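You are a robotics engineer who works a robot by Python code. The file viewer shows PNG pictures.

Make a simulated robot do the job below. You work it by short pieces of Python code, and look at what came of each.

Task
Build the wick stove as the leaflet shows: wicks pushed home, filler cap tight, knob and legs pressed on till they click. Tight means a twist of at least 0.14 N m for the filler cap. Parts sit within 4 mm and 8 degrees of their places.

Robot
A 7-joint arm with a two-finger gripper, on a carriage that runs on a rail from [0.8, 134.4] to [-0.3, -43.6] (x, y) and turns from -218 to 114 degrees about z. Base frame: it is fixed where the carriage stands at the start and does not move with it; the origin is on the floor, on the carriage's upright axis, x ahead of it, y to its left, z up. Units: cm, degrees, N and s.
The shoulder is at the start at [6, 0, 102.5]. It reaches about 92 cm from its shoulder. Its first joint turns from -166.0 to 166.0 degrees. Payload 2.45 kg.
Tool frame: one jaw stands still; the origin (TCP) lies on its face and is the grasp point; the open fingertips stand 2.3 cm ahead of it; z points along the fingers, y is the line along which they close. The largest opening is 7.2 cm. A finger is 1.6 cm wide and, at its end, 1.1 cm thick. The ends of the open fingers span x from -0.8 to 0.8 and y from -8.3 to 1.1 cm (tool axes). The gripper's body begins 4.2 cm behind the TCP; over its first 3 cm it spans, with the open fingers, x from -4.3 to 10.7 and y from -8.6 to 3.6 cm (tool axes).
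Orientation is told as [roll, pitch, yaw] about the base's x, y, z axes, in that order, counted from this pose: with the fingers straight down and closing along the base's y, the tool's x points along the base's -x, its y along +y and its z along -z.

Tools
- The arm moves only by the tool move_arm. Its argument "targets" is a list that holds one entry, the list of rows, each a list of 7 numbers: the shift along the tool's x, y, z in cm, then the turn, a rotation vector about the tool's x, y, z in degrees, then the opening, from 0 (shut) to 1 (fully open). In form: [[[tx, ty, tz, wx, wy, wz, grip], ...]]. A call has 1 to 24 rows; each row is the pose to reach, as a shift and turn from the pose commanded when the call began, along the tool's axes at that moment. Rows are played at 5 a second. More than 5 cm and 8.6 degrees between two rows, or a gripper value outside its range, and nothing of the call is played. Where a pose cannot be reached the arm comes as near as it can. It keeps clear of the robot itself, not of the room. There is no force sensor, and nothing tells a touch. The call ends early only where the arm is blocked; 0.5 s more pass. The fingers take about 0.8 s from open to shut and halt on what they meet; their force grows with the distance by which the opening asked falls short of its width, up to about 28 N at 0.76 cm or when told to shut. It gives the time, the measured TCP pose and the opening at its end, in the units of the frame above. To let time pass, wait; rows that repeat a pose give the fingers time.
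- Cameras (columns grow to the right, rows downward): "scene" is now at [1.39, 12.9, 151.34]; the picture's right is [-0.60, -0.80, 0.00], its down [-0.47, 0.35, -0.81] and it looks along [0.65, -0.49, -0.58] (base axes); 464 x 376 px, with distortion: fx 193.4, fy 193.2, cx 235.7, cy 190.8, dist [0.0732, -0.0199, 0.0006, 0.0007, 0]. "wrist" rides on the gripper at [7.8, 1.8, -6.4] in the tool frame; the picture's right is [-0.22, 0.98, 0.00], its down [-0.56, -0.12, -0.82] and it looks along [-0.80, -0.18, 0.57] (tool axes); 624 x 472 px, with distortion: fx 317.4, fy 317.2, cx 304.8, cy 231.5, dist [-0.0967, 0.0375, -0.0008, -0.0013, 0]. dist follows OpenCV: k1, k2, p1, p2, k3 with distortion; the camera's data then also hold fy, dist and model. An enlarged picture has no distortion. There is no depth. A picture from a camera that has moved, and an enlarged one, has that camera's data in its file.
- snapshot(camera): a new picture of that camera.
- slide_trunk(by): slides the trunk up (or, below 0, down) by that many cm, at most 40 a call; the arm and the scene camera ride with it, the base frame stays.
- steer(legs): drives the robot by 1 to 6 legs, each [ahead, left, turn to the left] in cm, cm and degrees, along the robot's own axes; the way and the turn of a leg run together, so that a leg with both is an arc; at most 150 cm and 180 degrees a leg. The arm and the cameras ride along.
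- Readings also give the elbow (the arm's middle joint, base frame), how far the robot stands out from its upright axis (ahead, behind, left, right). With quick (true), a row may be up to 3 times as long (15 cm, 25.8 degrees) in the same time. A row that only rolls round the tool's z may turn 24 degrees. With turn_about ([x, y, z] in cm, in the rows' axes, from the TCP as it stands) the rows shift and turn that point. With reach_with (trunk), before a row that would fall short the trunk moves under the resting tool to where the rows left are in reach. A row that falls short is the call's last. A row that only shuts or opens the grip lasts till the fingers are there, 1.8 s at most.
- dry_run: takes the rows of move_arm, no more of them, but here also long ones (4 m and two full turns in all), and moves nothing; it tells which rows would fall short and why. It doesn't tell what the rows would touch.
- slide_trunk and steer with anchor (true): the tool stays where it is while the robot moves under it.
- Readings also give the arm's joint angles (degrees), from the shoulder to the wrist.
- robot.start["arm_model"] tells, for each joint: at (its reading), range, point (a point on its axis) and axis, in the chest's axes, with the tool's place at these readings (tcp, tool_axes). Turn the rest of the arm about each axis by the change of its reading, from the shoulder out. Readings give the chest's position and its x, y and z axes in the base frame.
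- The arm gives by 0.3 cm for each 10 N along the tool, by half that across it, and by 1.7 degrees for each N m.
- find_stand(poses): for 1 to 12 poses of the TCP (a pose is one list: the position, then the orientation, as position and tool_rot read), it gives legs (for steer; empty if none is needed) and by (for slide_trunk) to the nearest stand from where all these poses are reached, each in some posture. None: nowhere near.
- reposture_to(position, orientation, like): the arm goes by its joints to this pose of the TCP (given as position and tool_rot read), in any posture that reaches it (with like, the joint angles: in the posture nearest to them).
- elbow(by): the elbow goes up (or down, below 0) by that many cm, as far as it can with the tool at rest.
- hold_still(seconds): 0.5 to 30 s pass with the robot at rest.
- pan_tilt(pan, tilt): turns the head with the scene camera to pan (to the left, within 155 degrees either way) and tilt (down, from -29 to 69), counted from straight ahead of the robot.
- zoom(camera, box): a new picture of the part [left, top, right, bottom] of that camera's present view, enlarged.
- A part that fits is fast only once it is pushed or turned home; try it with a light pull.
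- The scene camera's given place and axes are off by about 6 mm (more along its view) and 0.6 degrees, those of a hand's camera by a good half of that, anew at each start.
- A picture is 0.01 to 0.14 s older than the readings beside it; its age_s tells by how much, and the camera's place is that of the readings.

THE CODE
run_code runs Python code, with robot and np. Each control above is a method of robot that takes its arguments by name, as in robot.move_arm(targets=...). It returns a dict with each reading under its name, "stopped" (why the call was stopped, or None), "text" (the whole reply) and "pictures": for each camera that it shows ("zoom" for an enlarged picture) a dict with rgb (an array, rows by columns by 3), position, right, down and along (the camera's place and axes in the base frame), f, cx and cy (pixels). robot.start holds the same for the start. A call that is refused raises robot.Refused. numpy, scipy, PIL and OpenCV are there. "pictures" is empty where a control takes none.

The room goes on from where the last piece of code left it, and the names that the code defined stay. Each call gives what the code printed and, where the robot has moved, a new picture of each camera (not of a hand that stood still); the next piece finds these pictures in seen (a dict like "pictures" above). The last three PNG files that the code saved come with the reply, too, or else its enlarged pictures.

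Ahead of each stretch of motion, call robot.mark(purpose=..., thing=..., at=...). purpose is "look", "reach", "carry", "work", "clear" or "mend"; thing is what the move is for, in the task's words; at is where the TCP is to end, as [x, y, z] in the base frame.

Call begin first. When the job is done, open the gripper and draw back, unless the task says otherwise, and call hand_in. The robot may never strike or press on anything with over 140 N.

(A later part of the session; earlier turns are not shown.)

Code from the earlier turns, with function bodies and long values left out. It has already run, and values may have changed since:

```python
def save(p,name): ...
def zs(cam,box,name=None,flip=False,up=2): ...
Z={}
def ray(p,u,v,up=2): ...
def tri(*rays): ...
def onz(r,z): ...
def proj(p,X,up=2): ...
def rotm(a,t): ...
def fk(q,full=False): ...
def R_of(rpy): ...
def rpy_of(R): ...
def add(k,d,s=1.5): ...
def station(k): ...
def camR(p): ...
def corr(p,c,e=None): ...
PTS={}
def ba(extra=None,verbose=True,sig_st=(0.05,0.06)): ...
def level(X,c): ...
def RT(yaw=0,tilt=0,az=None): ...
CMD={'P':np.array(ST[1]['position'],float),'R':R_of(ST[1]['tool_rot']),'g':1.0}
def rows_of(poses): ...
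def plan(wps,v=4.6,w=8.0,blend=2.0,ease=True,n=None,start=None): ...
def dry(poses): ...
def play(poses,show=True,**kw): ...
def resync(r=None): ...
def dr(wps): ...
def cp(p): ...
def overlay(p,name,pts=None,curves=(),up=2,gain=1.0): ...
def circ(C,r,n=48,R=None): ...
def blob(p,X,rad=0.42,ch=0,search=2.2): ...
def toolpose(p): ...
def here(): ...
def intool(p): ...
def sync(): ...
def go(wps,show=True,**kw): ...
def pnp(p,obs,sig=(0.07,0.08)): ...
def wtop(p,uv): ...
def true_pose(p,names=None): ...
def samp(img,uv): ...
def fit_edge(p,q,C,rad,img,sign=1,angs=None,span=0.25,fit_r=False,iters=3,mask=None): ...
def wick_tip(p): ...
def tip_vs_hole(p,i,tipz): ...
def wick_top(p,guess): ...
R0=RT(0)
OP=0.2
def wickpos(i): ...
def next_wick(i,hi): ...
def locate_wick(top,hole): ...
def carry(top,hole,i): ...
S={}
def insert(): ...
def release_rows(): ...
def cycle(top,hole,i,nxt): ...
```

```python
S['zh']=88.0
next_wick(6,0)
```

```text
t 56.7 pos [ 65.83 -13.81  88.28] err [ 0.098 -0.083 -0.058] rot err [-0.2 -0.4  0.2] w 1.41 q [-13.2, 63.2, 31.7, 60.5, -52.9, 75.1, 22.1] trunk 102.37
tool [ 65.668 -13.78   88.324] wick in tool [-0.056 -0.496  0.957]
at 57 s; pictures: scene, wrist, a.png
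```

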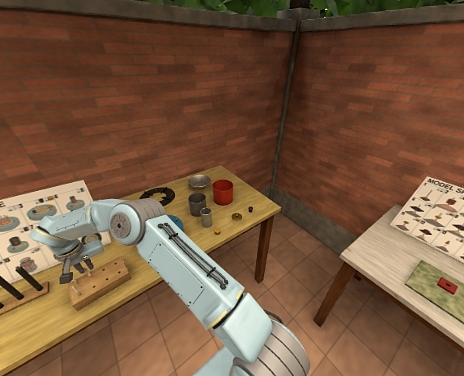

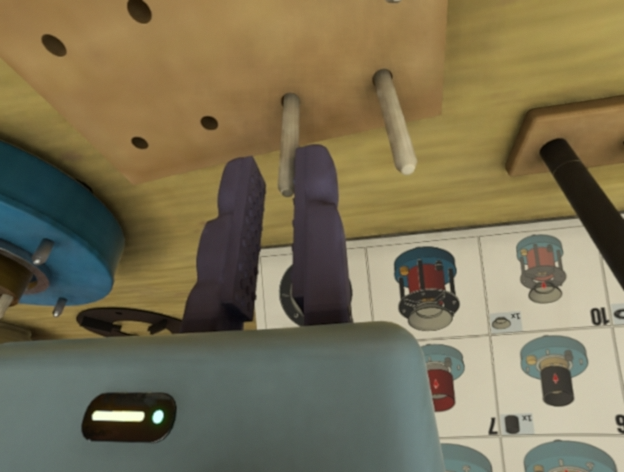

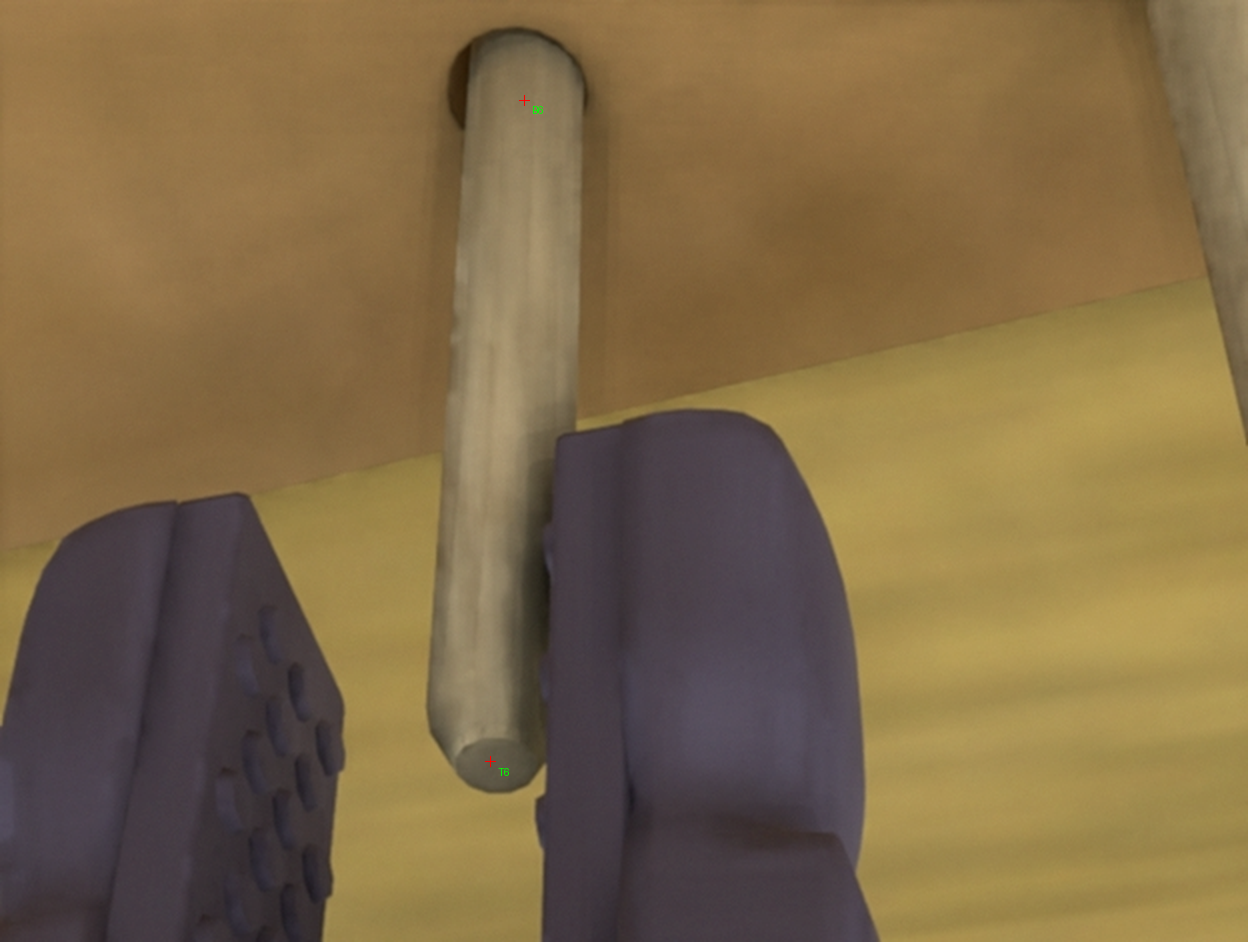

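```python
def next_wick(i,hi):
    w=wickpos(i);rel=release_rows();c=rel[-1][0]
    robot.mark(purpose='reach',thing='wick',at=[round(float(v),1) for v in w+[0,0.45,0.95]])
    pl=plan([(c+[0,0,3.0],R0,OP),((c+w)/2*[1,1,0]+[0,0,92.5],R0),(w+[0,0.72,4.4],R0),(w+[0,0.6,1.05],R0)],v=4,blend=1.0,start=rel[-1])
    r=play(rel+pl)
    p=zs('wrist',[220,90,390,218]);Z['cur']=p
    P,R=toolpose(p);print('tool',P,'wick in tool',R.T@(w-P))
    overlay(p,'a.png',gain=1.3,pts={k:v for k,v in PTS.items() if k[0] in 'BT'})
cycle((496,765),(519,93),3,3)
```

```text
wick top in tool [ 0.035 -0.474  0.865] 0.015302299885387229
14
t 60.6 pos [ 69.41 -39.    95.16] err [-0.067  0.073 -0.013] rot err [-0.2 -0.4  0.2] w 0.66 q [11.1, 53.6, 31.6, 68.7, -49.4, 76.3, -0.6] trunk 102.41
tip [ 0.118 -0.351  9.265] to hole [-0.015  0.093 -0.348] res 0.008989967763922246 35 (np.float64(478.3958990536278), np.float64(498.5)) hole-pred [0.059 0.021 0.   ]
t 62.9 pos [ 69.44 -38.85  88.34] err [0.043 0.092 0.905] rot err [-0.2 -0.5  0.1] w 0.74 q [11.0, 58.9, 31.3, 71.4, -50.8, 67.9, 5.5] trunk 102.45
home z wanted 88.09 is 88.07 88.34
t 66.5 pos [60.36 -9.94 88.35] err [-0.149  0.031 -0.071] rot err [-0.1  0.1  0.1] w 1.39 q [-16.3, 59.2, 31.9, 70.2, -51.1, 69.6, 31.7] trunk 102.5
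tool [60.403 -9.951 88.506] wick in tool [-0.107 -0.619  1.135]
at 67 s; pictures: scene, wrist, c.png, b.png, a.png
```

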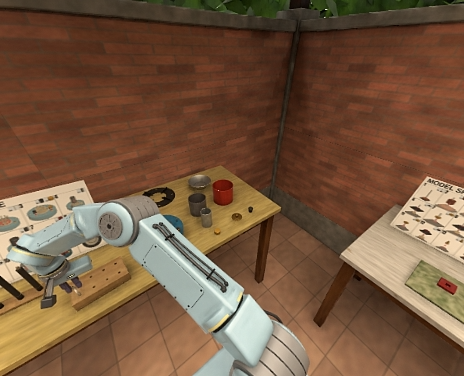

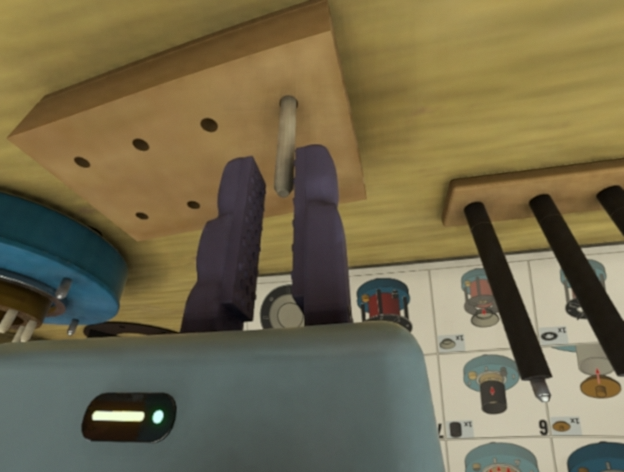

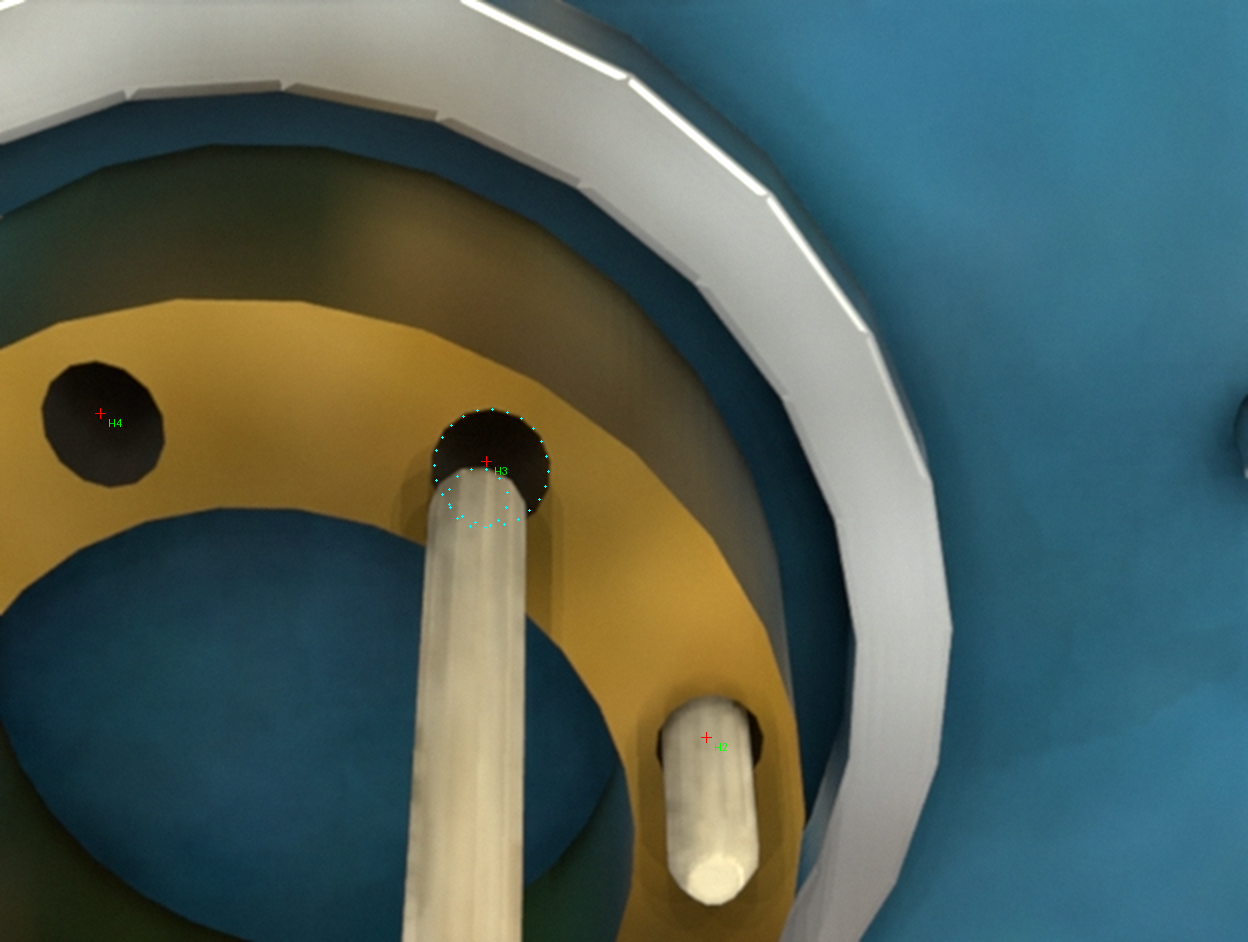

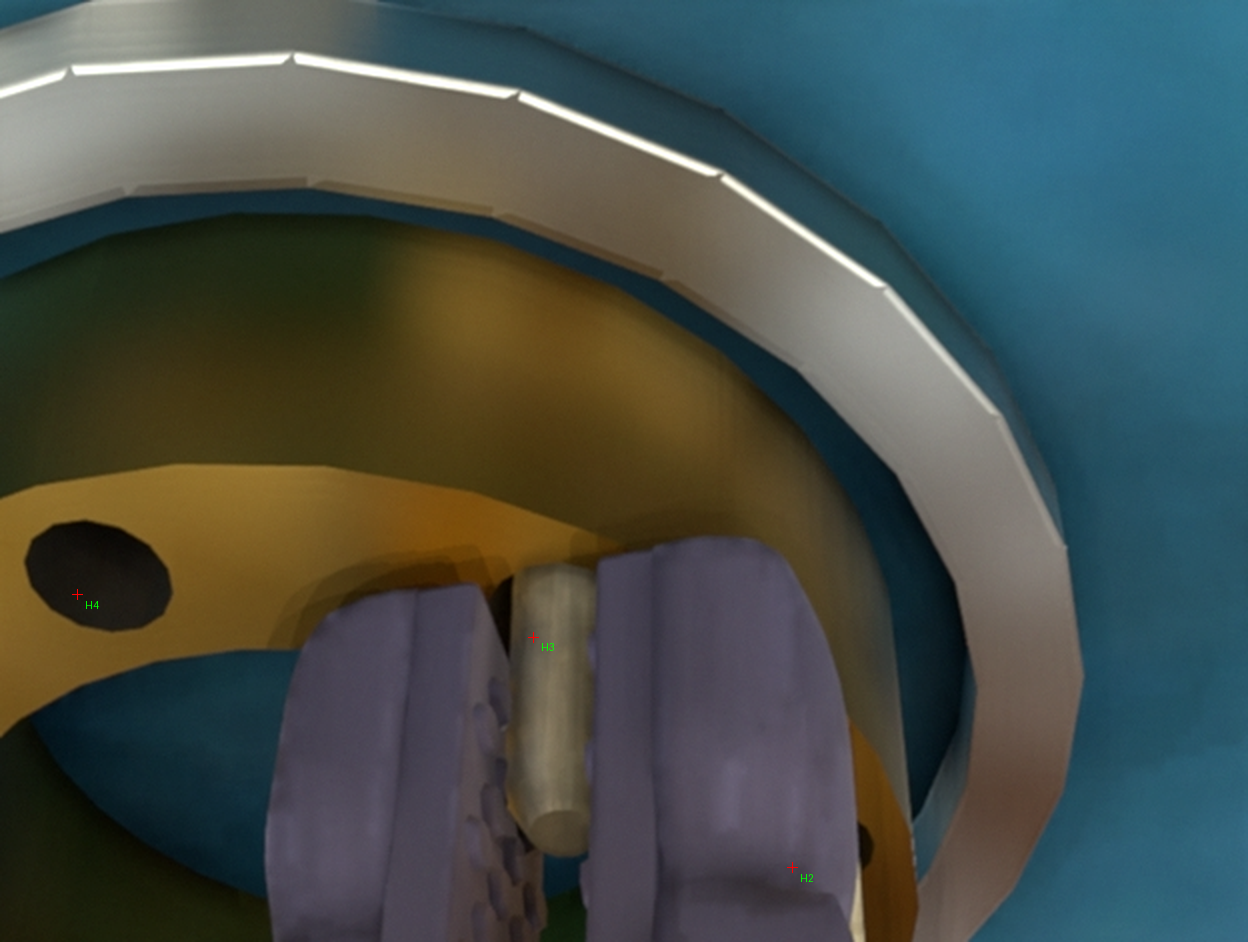

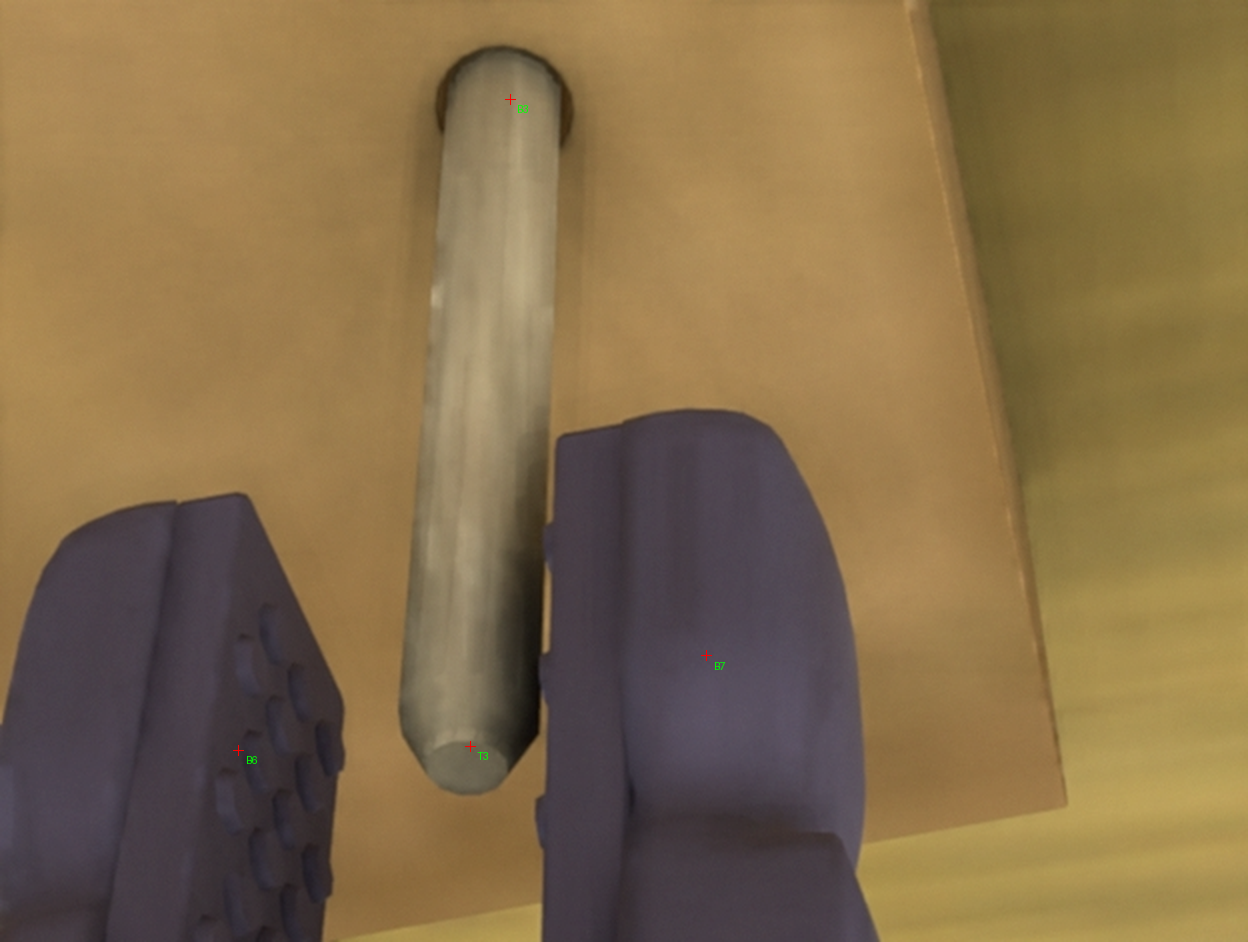

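```python
Z['w9_legs']=zs('wrist',[410,170,624,420],'b.png')
carry((468,767),(504,110),5)
```

```text
wick top in tool [-0.069 -0.628  0.974] 2.903085380343305e-05
17
t 70.6 pos [ 69.74 -43.79  95.19] err [ 0.046  0.354 -0.081] rot err [-0.1  0.   0. ] w 0.68 q [15.6, 54.0, 32.6, 68.2, -50.5, 77.4, -4.9] trunk 102.54
tip [ 0.075 -0.346  9.374] to hole [ 0.131 -0.273 -0.308] res 0.008489234630940645 29 (np.float64(480.8405572755418), np.float64(496.5)) hole-pred [-0.047  0.019  0.   ]
at 71 s; pictures: scene, wrist, b.png, a.png
```

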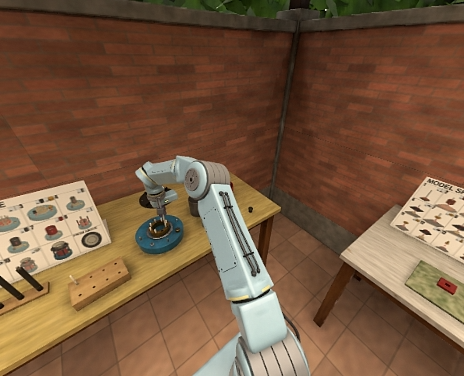

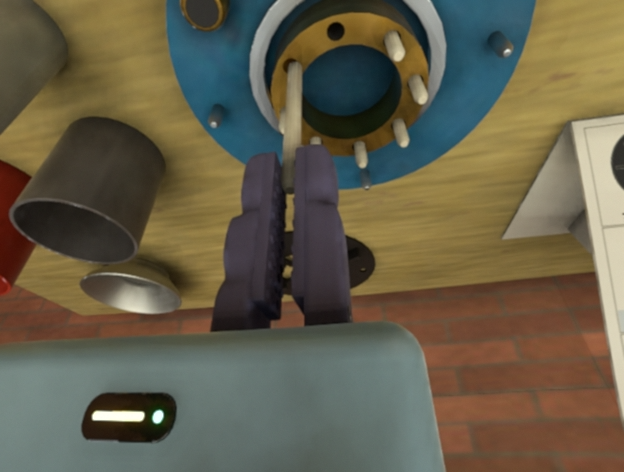

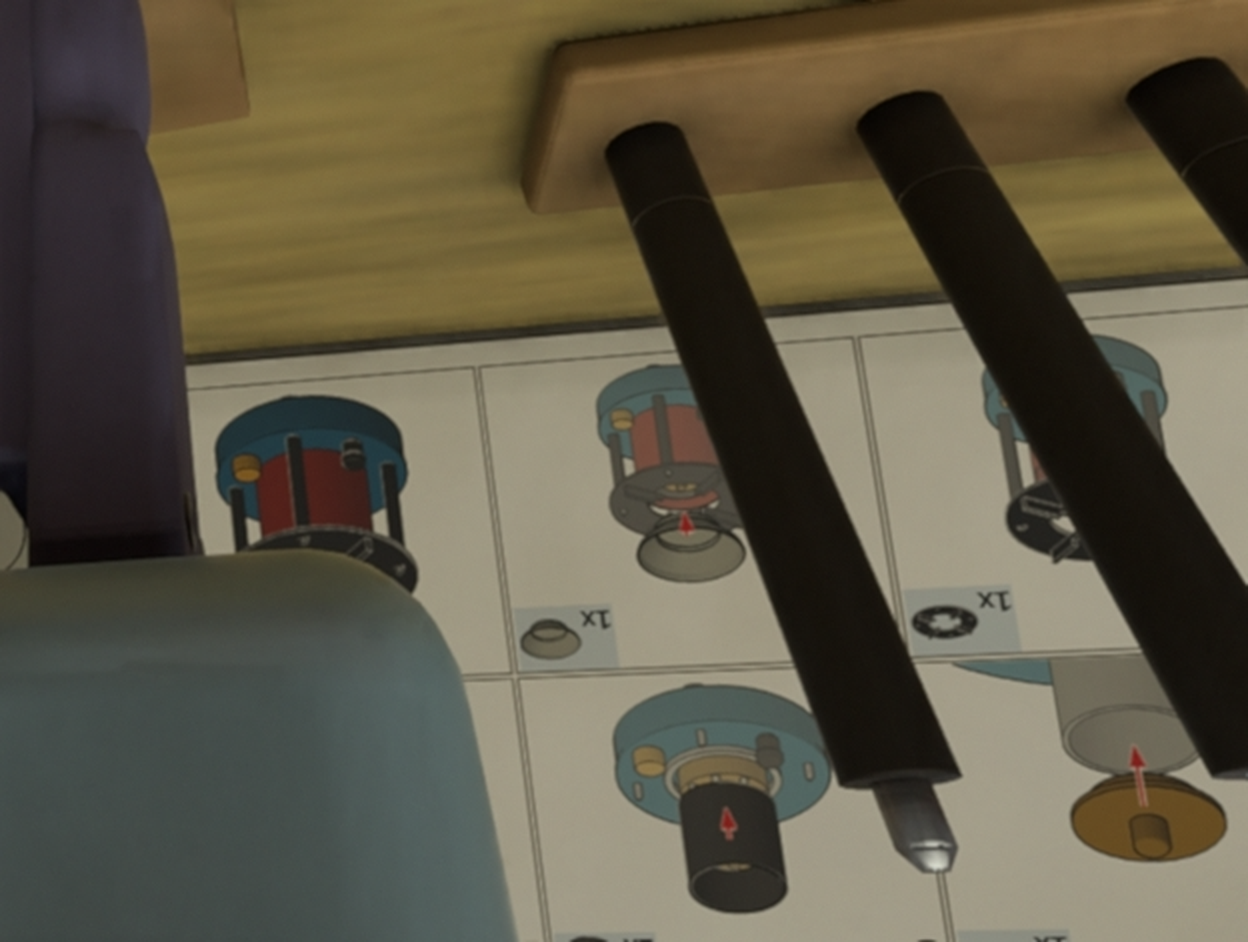

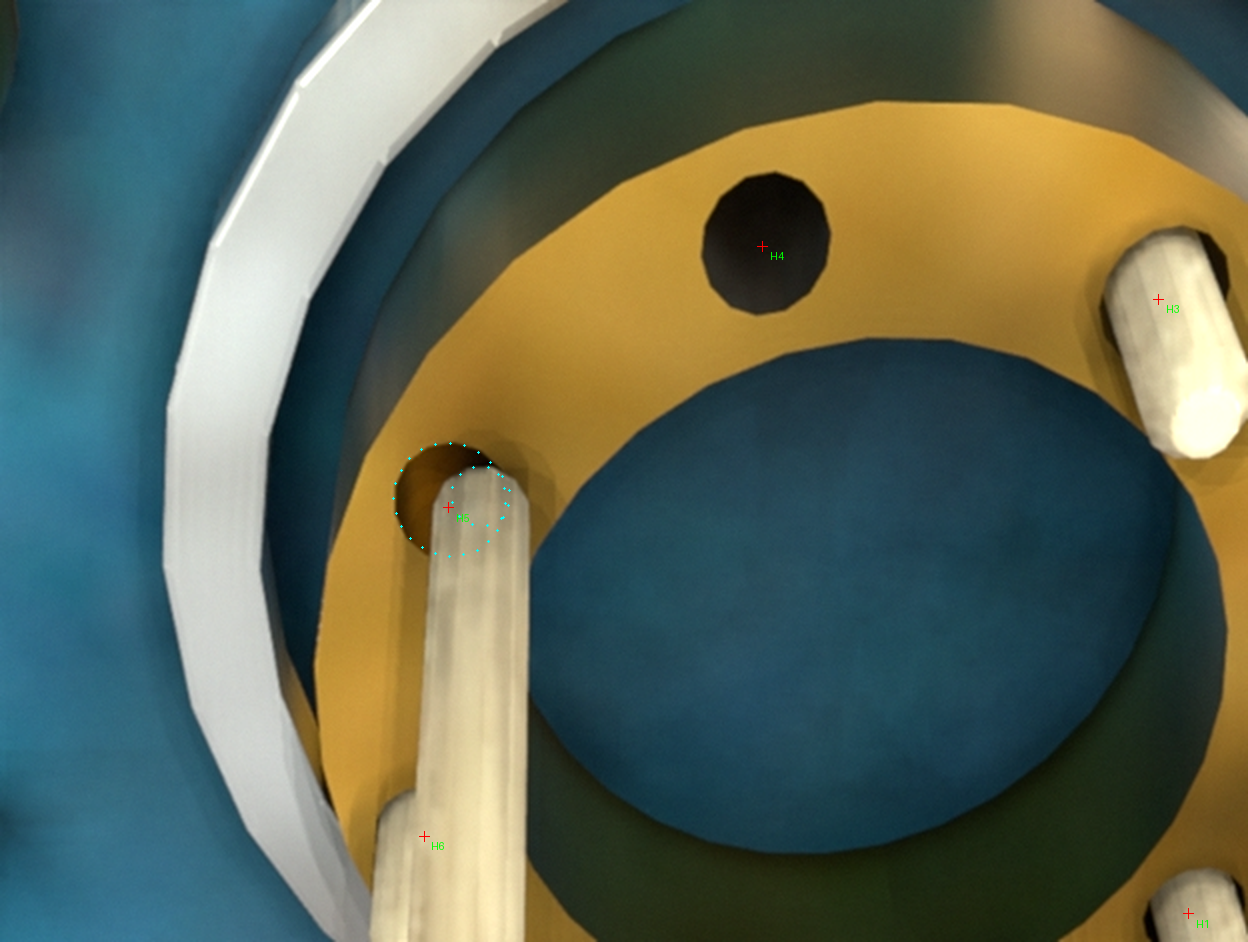

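```python
def recentre(k=0.85):
    d=S['d'].copy();d[2]=0;c=CMD['P']+d*k
    play([(c,R0,0.0)])
    p=zs('wrist',[230,0,400,128]);t,d,C,res,n,uv=tip_vs_hole(p,S['i'],S['tipz']);S.update(t=t,d=d);print('tip',t,'to hole',d,res,n)
    P,R=toolpose(p);overlay(p,'c.png',gain=1.5,curves=[circ(C,0.409,24),circ(P+R@t,0.21,12)])
recentre()
if np.linalg.norm(S['d'][:2])<0.2:
    if insert(): next_wick(7,0)
```

```text
t 71.2 pos [ 69.88 -44.13  95.22] err [ 0.074  0.246 -0.051] rot err [-0.   0.1  0.1] w 0.68 q [15.8, 54.2, 32.5, 67.8, -50.5, 77.6, -5.4] trunk 102.54
tip [ 0.061 -0.35   9.374] to hole [-0.016  0.02  -0.208] 0.002749567262404551 22
t 73.3 pos [ 69.71 -44.11  88.34] err [0.024 0.2   0.796] rot err [-0.1 -0.1  0.1] w 0.74 q [15.4, 59.1, 30.8, 70.5, -49.9, 68.7, -0.5] trunk 102.54
home z wanted 88.19 is 88.35 88.34
t 77.4 pos [65.61 -9.53 88.48] err [0.104 0.148 0.065] rot err [0.  0.  0.1] w 1.4 q [-18.5, 66.2, 30.3, 52.3, -52.8, 80.2, 20.6] trunk 102.47
tool [65.627 -9.676 88.435] wick in tool [ 0.123 -0.601  1.07 ]
at 77 s; pictures: scene, wrist, c.png, b.png, a.png
```

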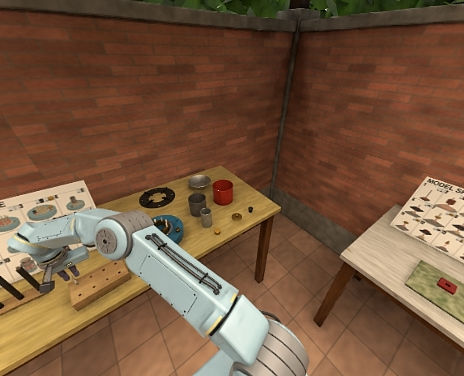

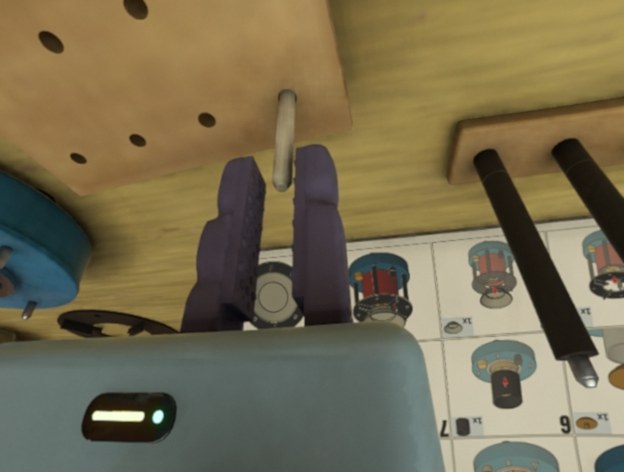

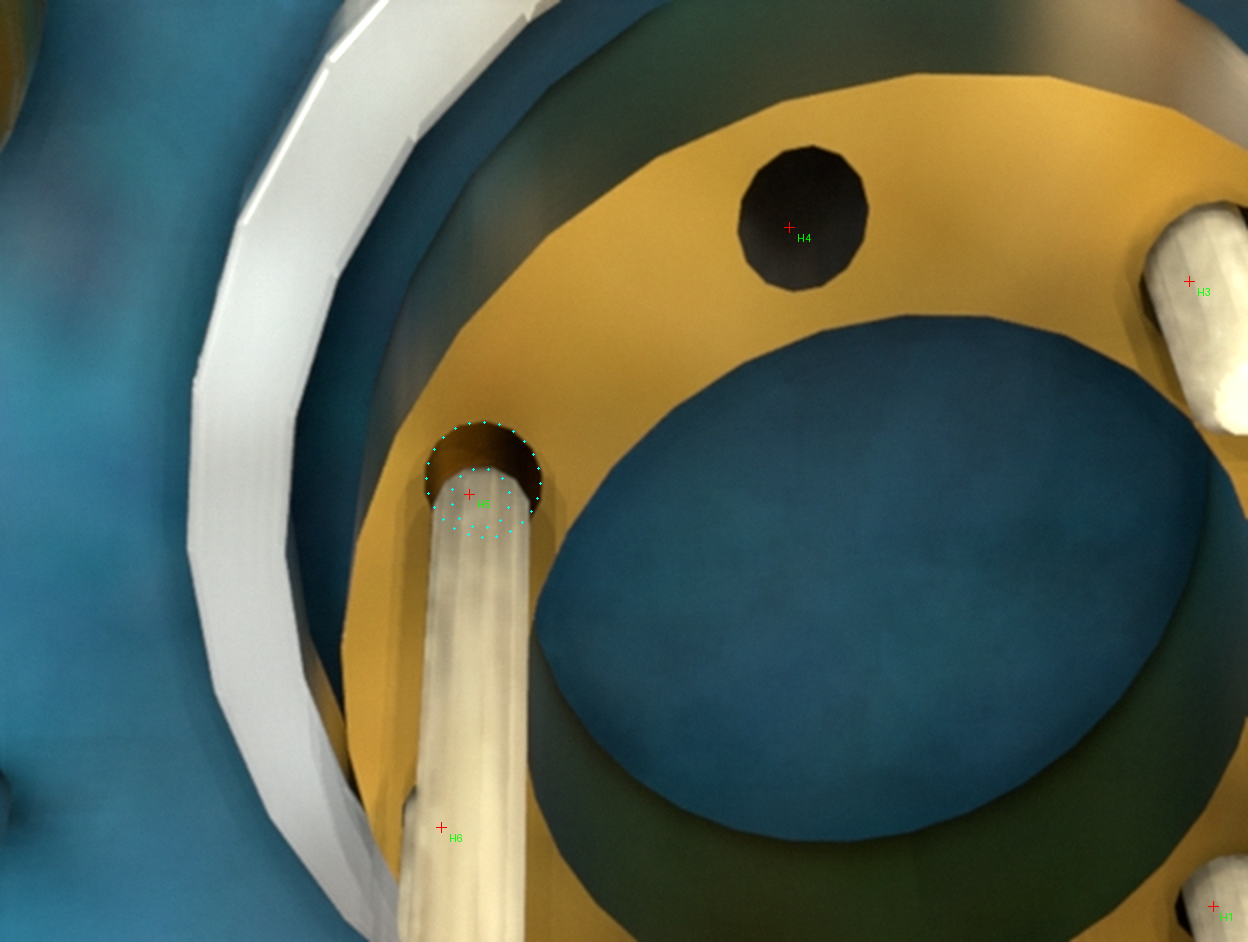

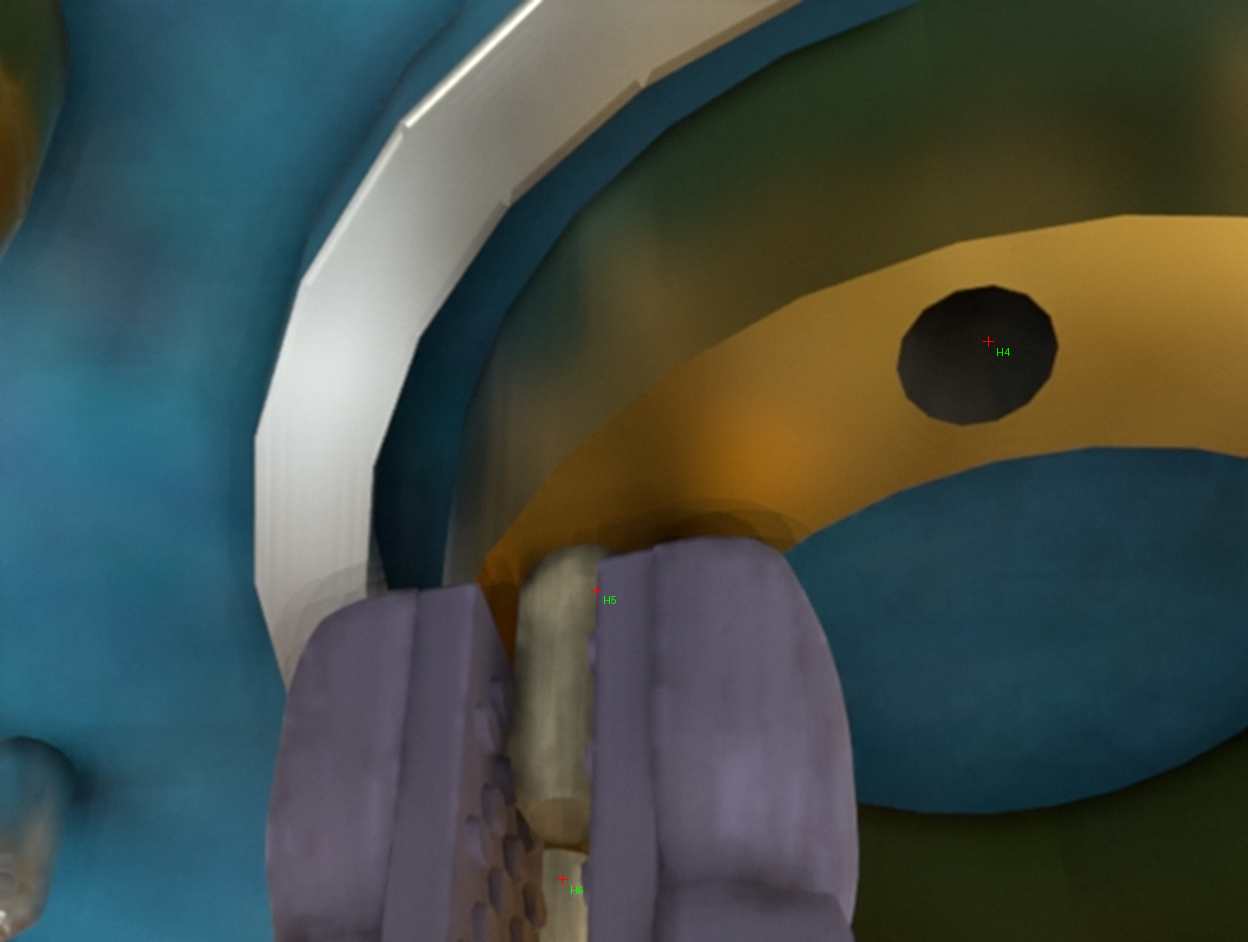

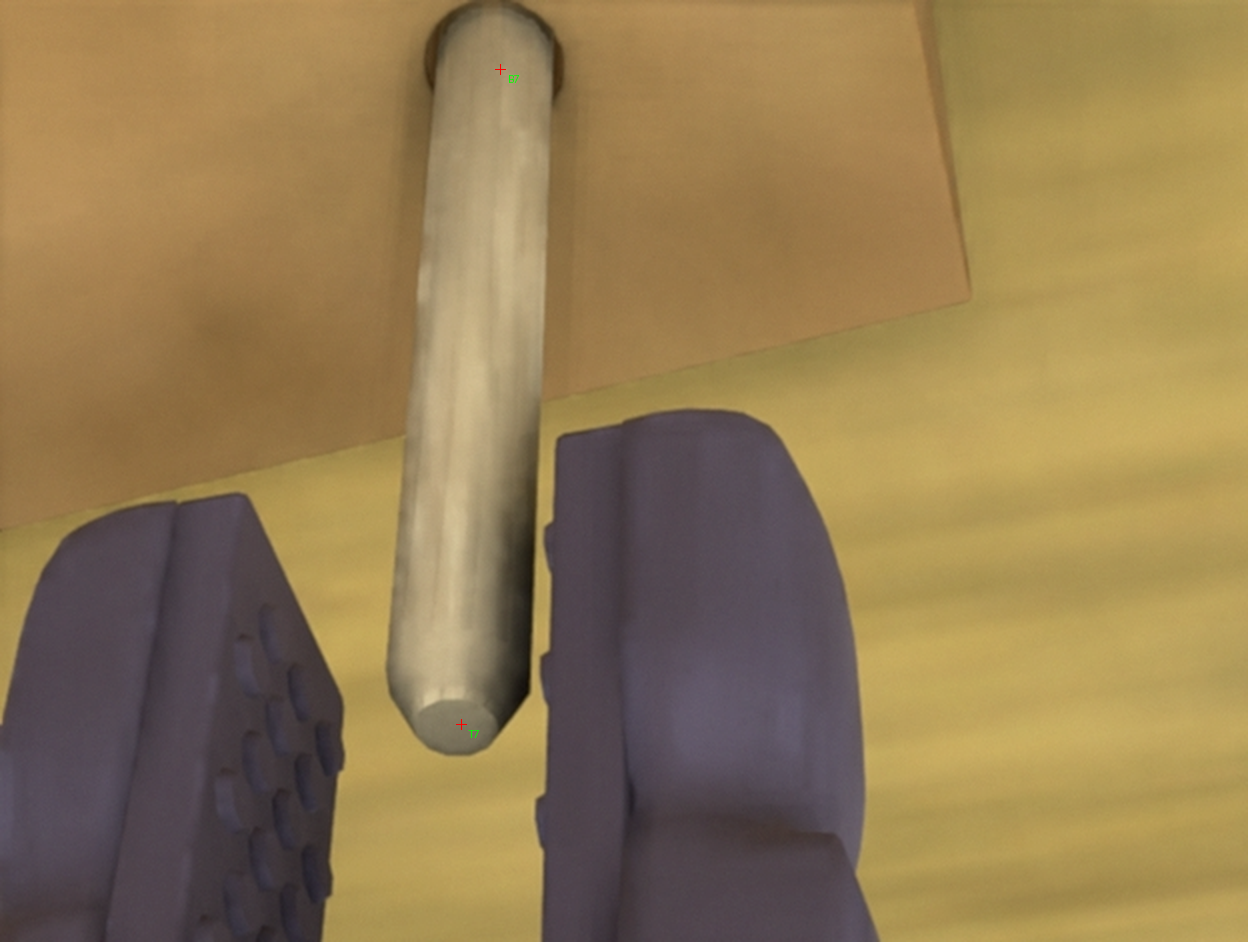

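```python
Z['w10_legs']=zs('wrist',[430,90,624,400]);Z['w10_plate']=zs('wrist',[50,280,190,350])
carry((456,726),(494,66),4)
import shutil;shutil.copy('a.png','c.png')
if np.linalg.norm(S['d'][:2])>0.22: recentre()
Z['w11_neck']=zs('wrist',[100,0,300,151]);Z['w11_sp']=zs('wrist',[380,0,580,151]);Z['w11_right']=zs('wrist',[0,0,260,330])
if np.linalg.norm(S['d'][:2])<0.22: print(insert())
overlay(Z['w11_neck'],'a.png')
```

```text
wick top in tool [ 0.204 -0.609  0.986] 0.00011060731346234205
16
t 81.6 pos [ 69.01 -41.67  95.36] err [ 0.268 -0.015  0.07 ] rot err [0.  0.  0.2] w 0.65 q [14.0, 52.7, 32.0, 70.7, -49.2, 75.6, -2.2] trunk 102.5
tip [ 0.244 -0.292  9.386] to hole [-0.152  0.044 -0.322] res 0.0011179685487778257 35 (np.float64(482.43373493975906), np.float64(470.5)) hole-pred [ 0.049 -0.028  0.   ]
t 83.9 pos [ 68.65 -41.53  88.37] err [ 0.077 -0.008  0.814] rot err [-0.1 -0.   0.1] w 0.65 q [13.3, 57.7, 30.1, 73.6, -48.7, 66.5, 3.0] trunk 102.63
home z wanted 88.21 is 88.2 88.37
True
at 84 s; pictures: scene, wrist, c.png, b.png, a.png
```

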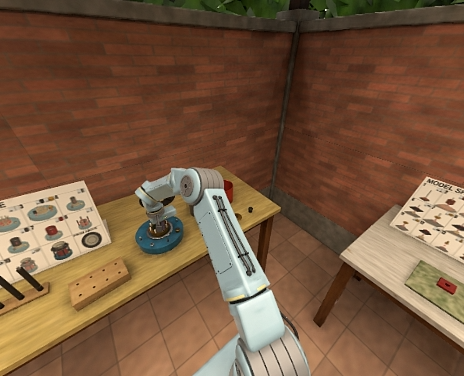

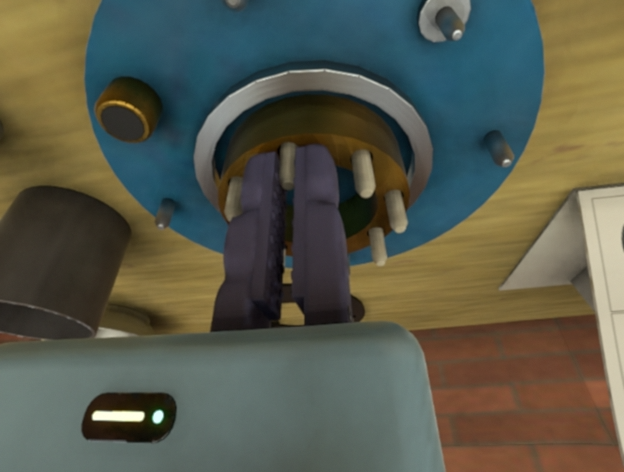

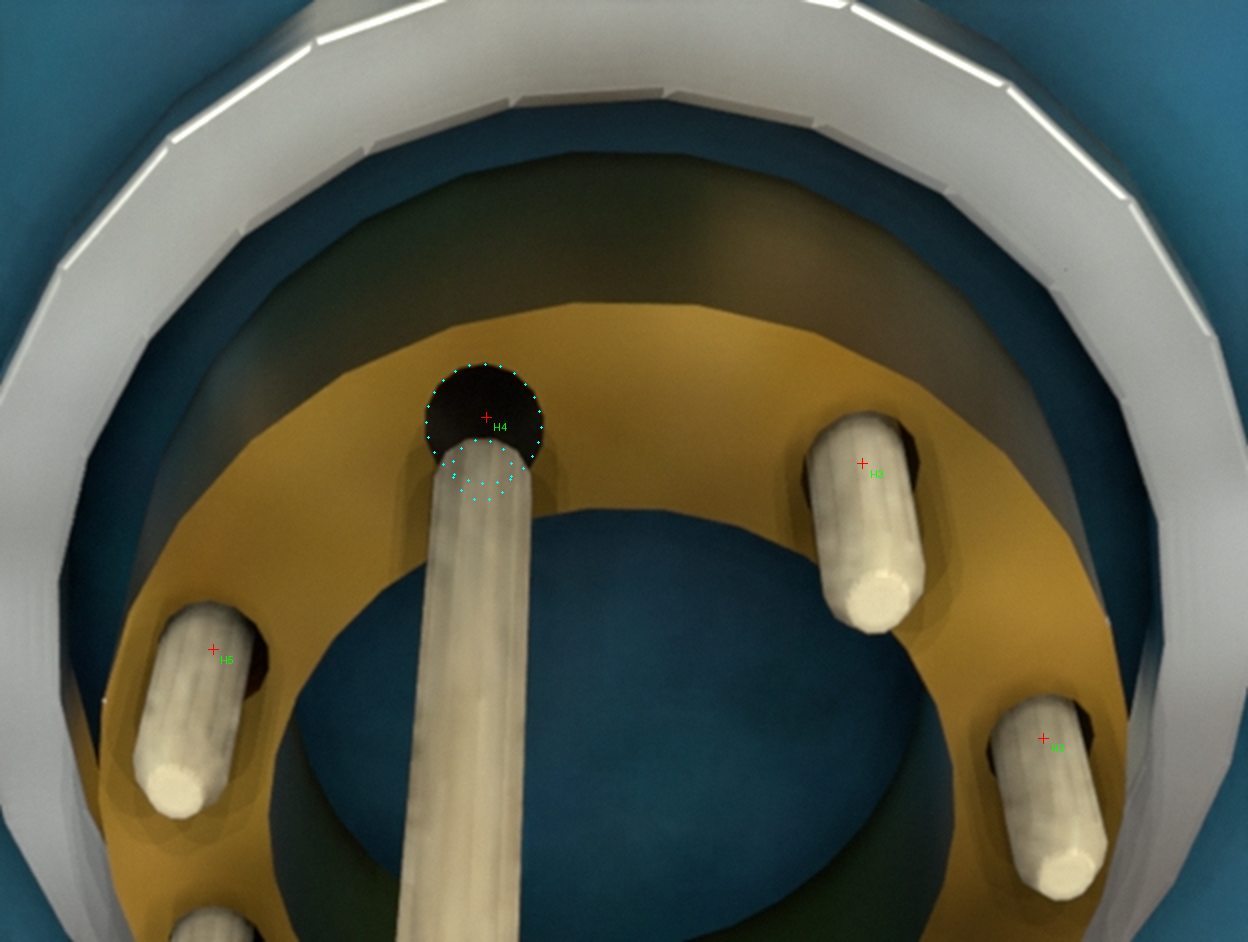

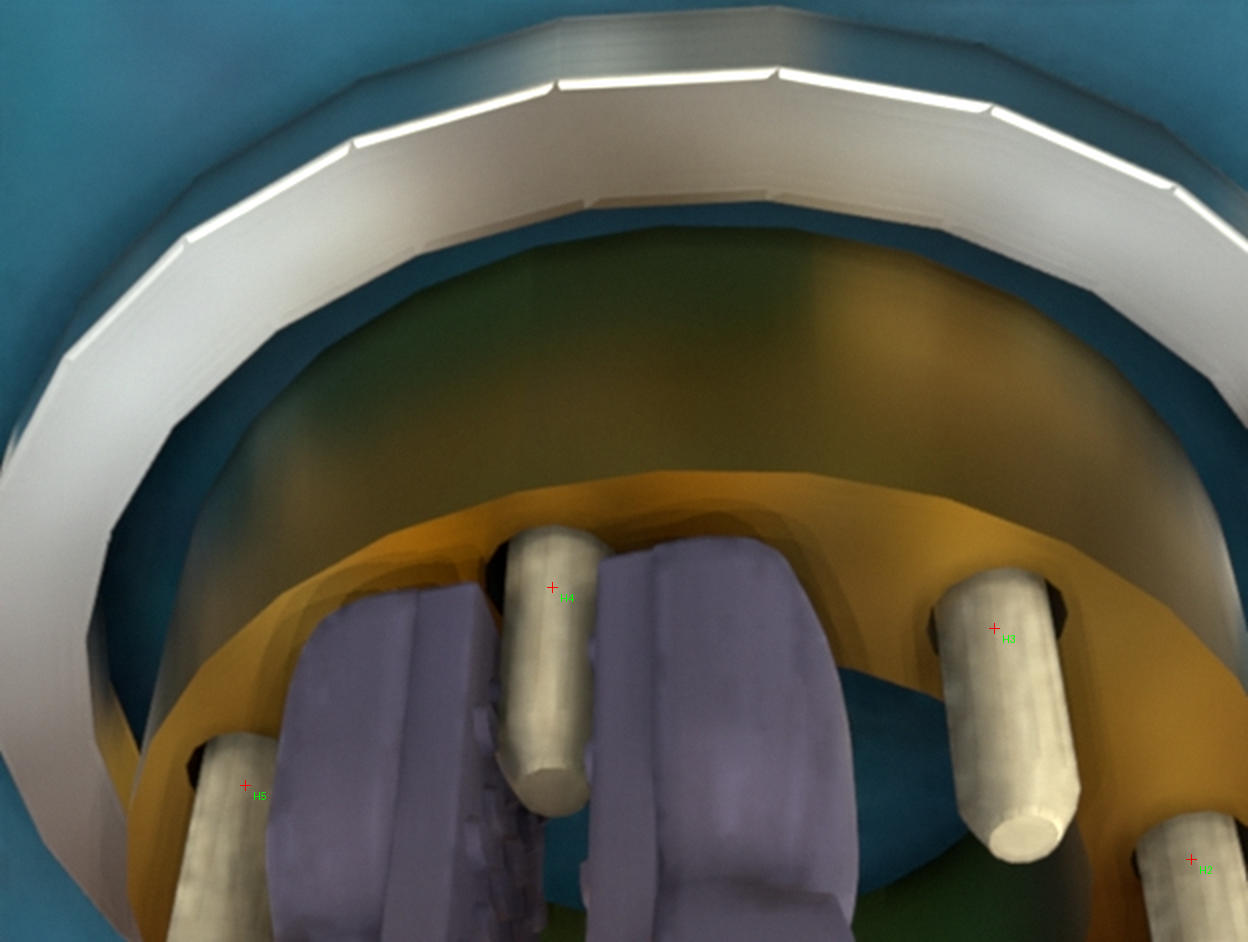

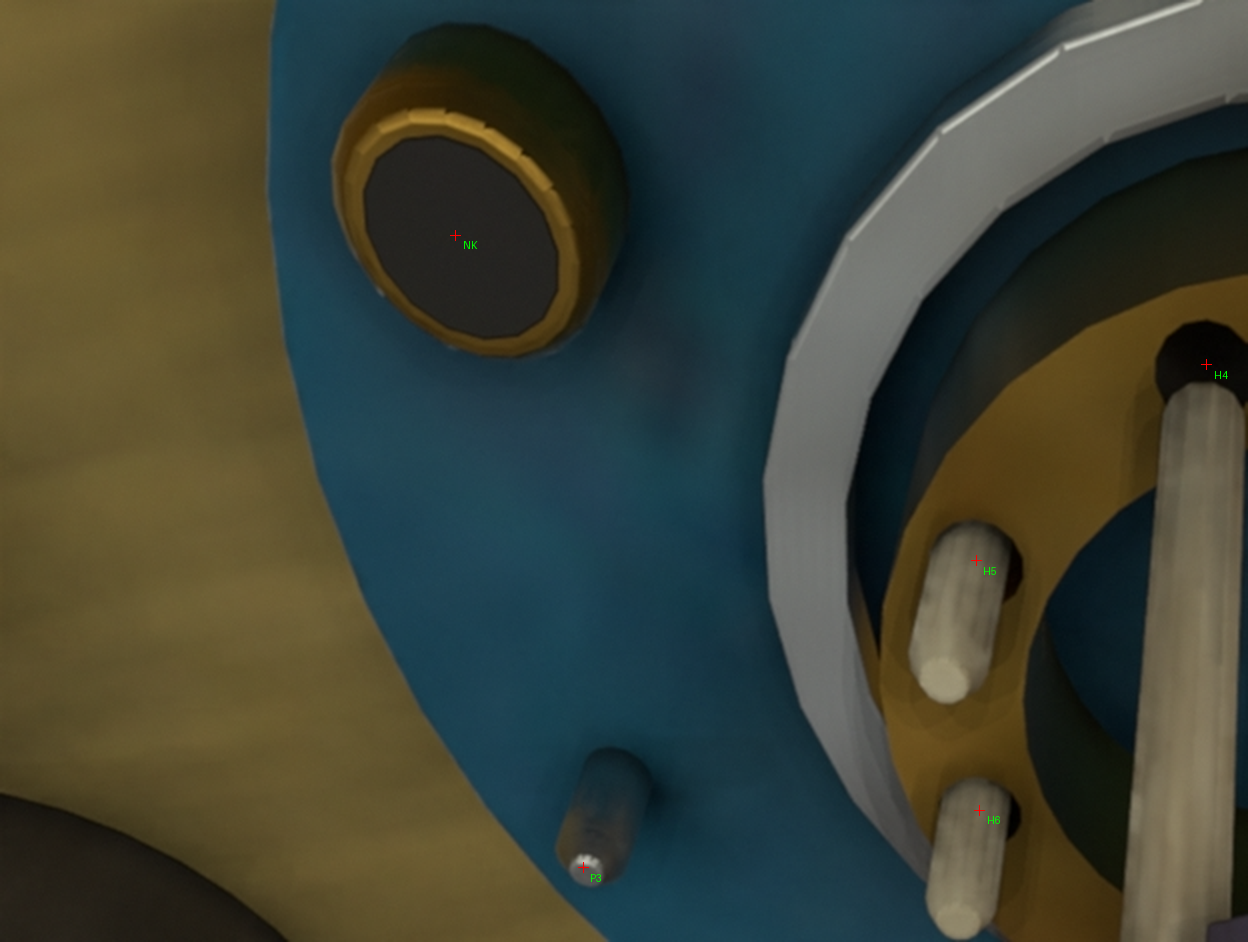

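```python
Z['w12_neck']=zs('wrist',[70,60,230,240]);overlay(Z['w12_neck'],'a.png',gain=1.3)
Z['w12_sp']=zs('wrist',[380,0,600,180]);overlay(Z['w12_sp'],'b.png',gain=1.3)
Z['w12_ring']=zs('wrist',[170,50,460,280]);overlay(Z['w12_ring'],'c.png',gain=1.3)
```

```text
at 84 s; pictures: a.png, b.png, c.png
```

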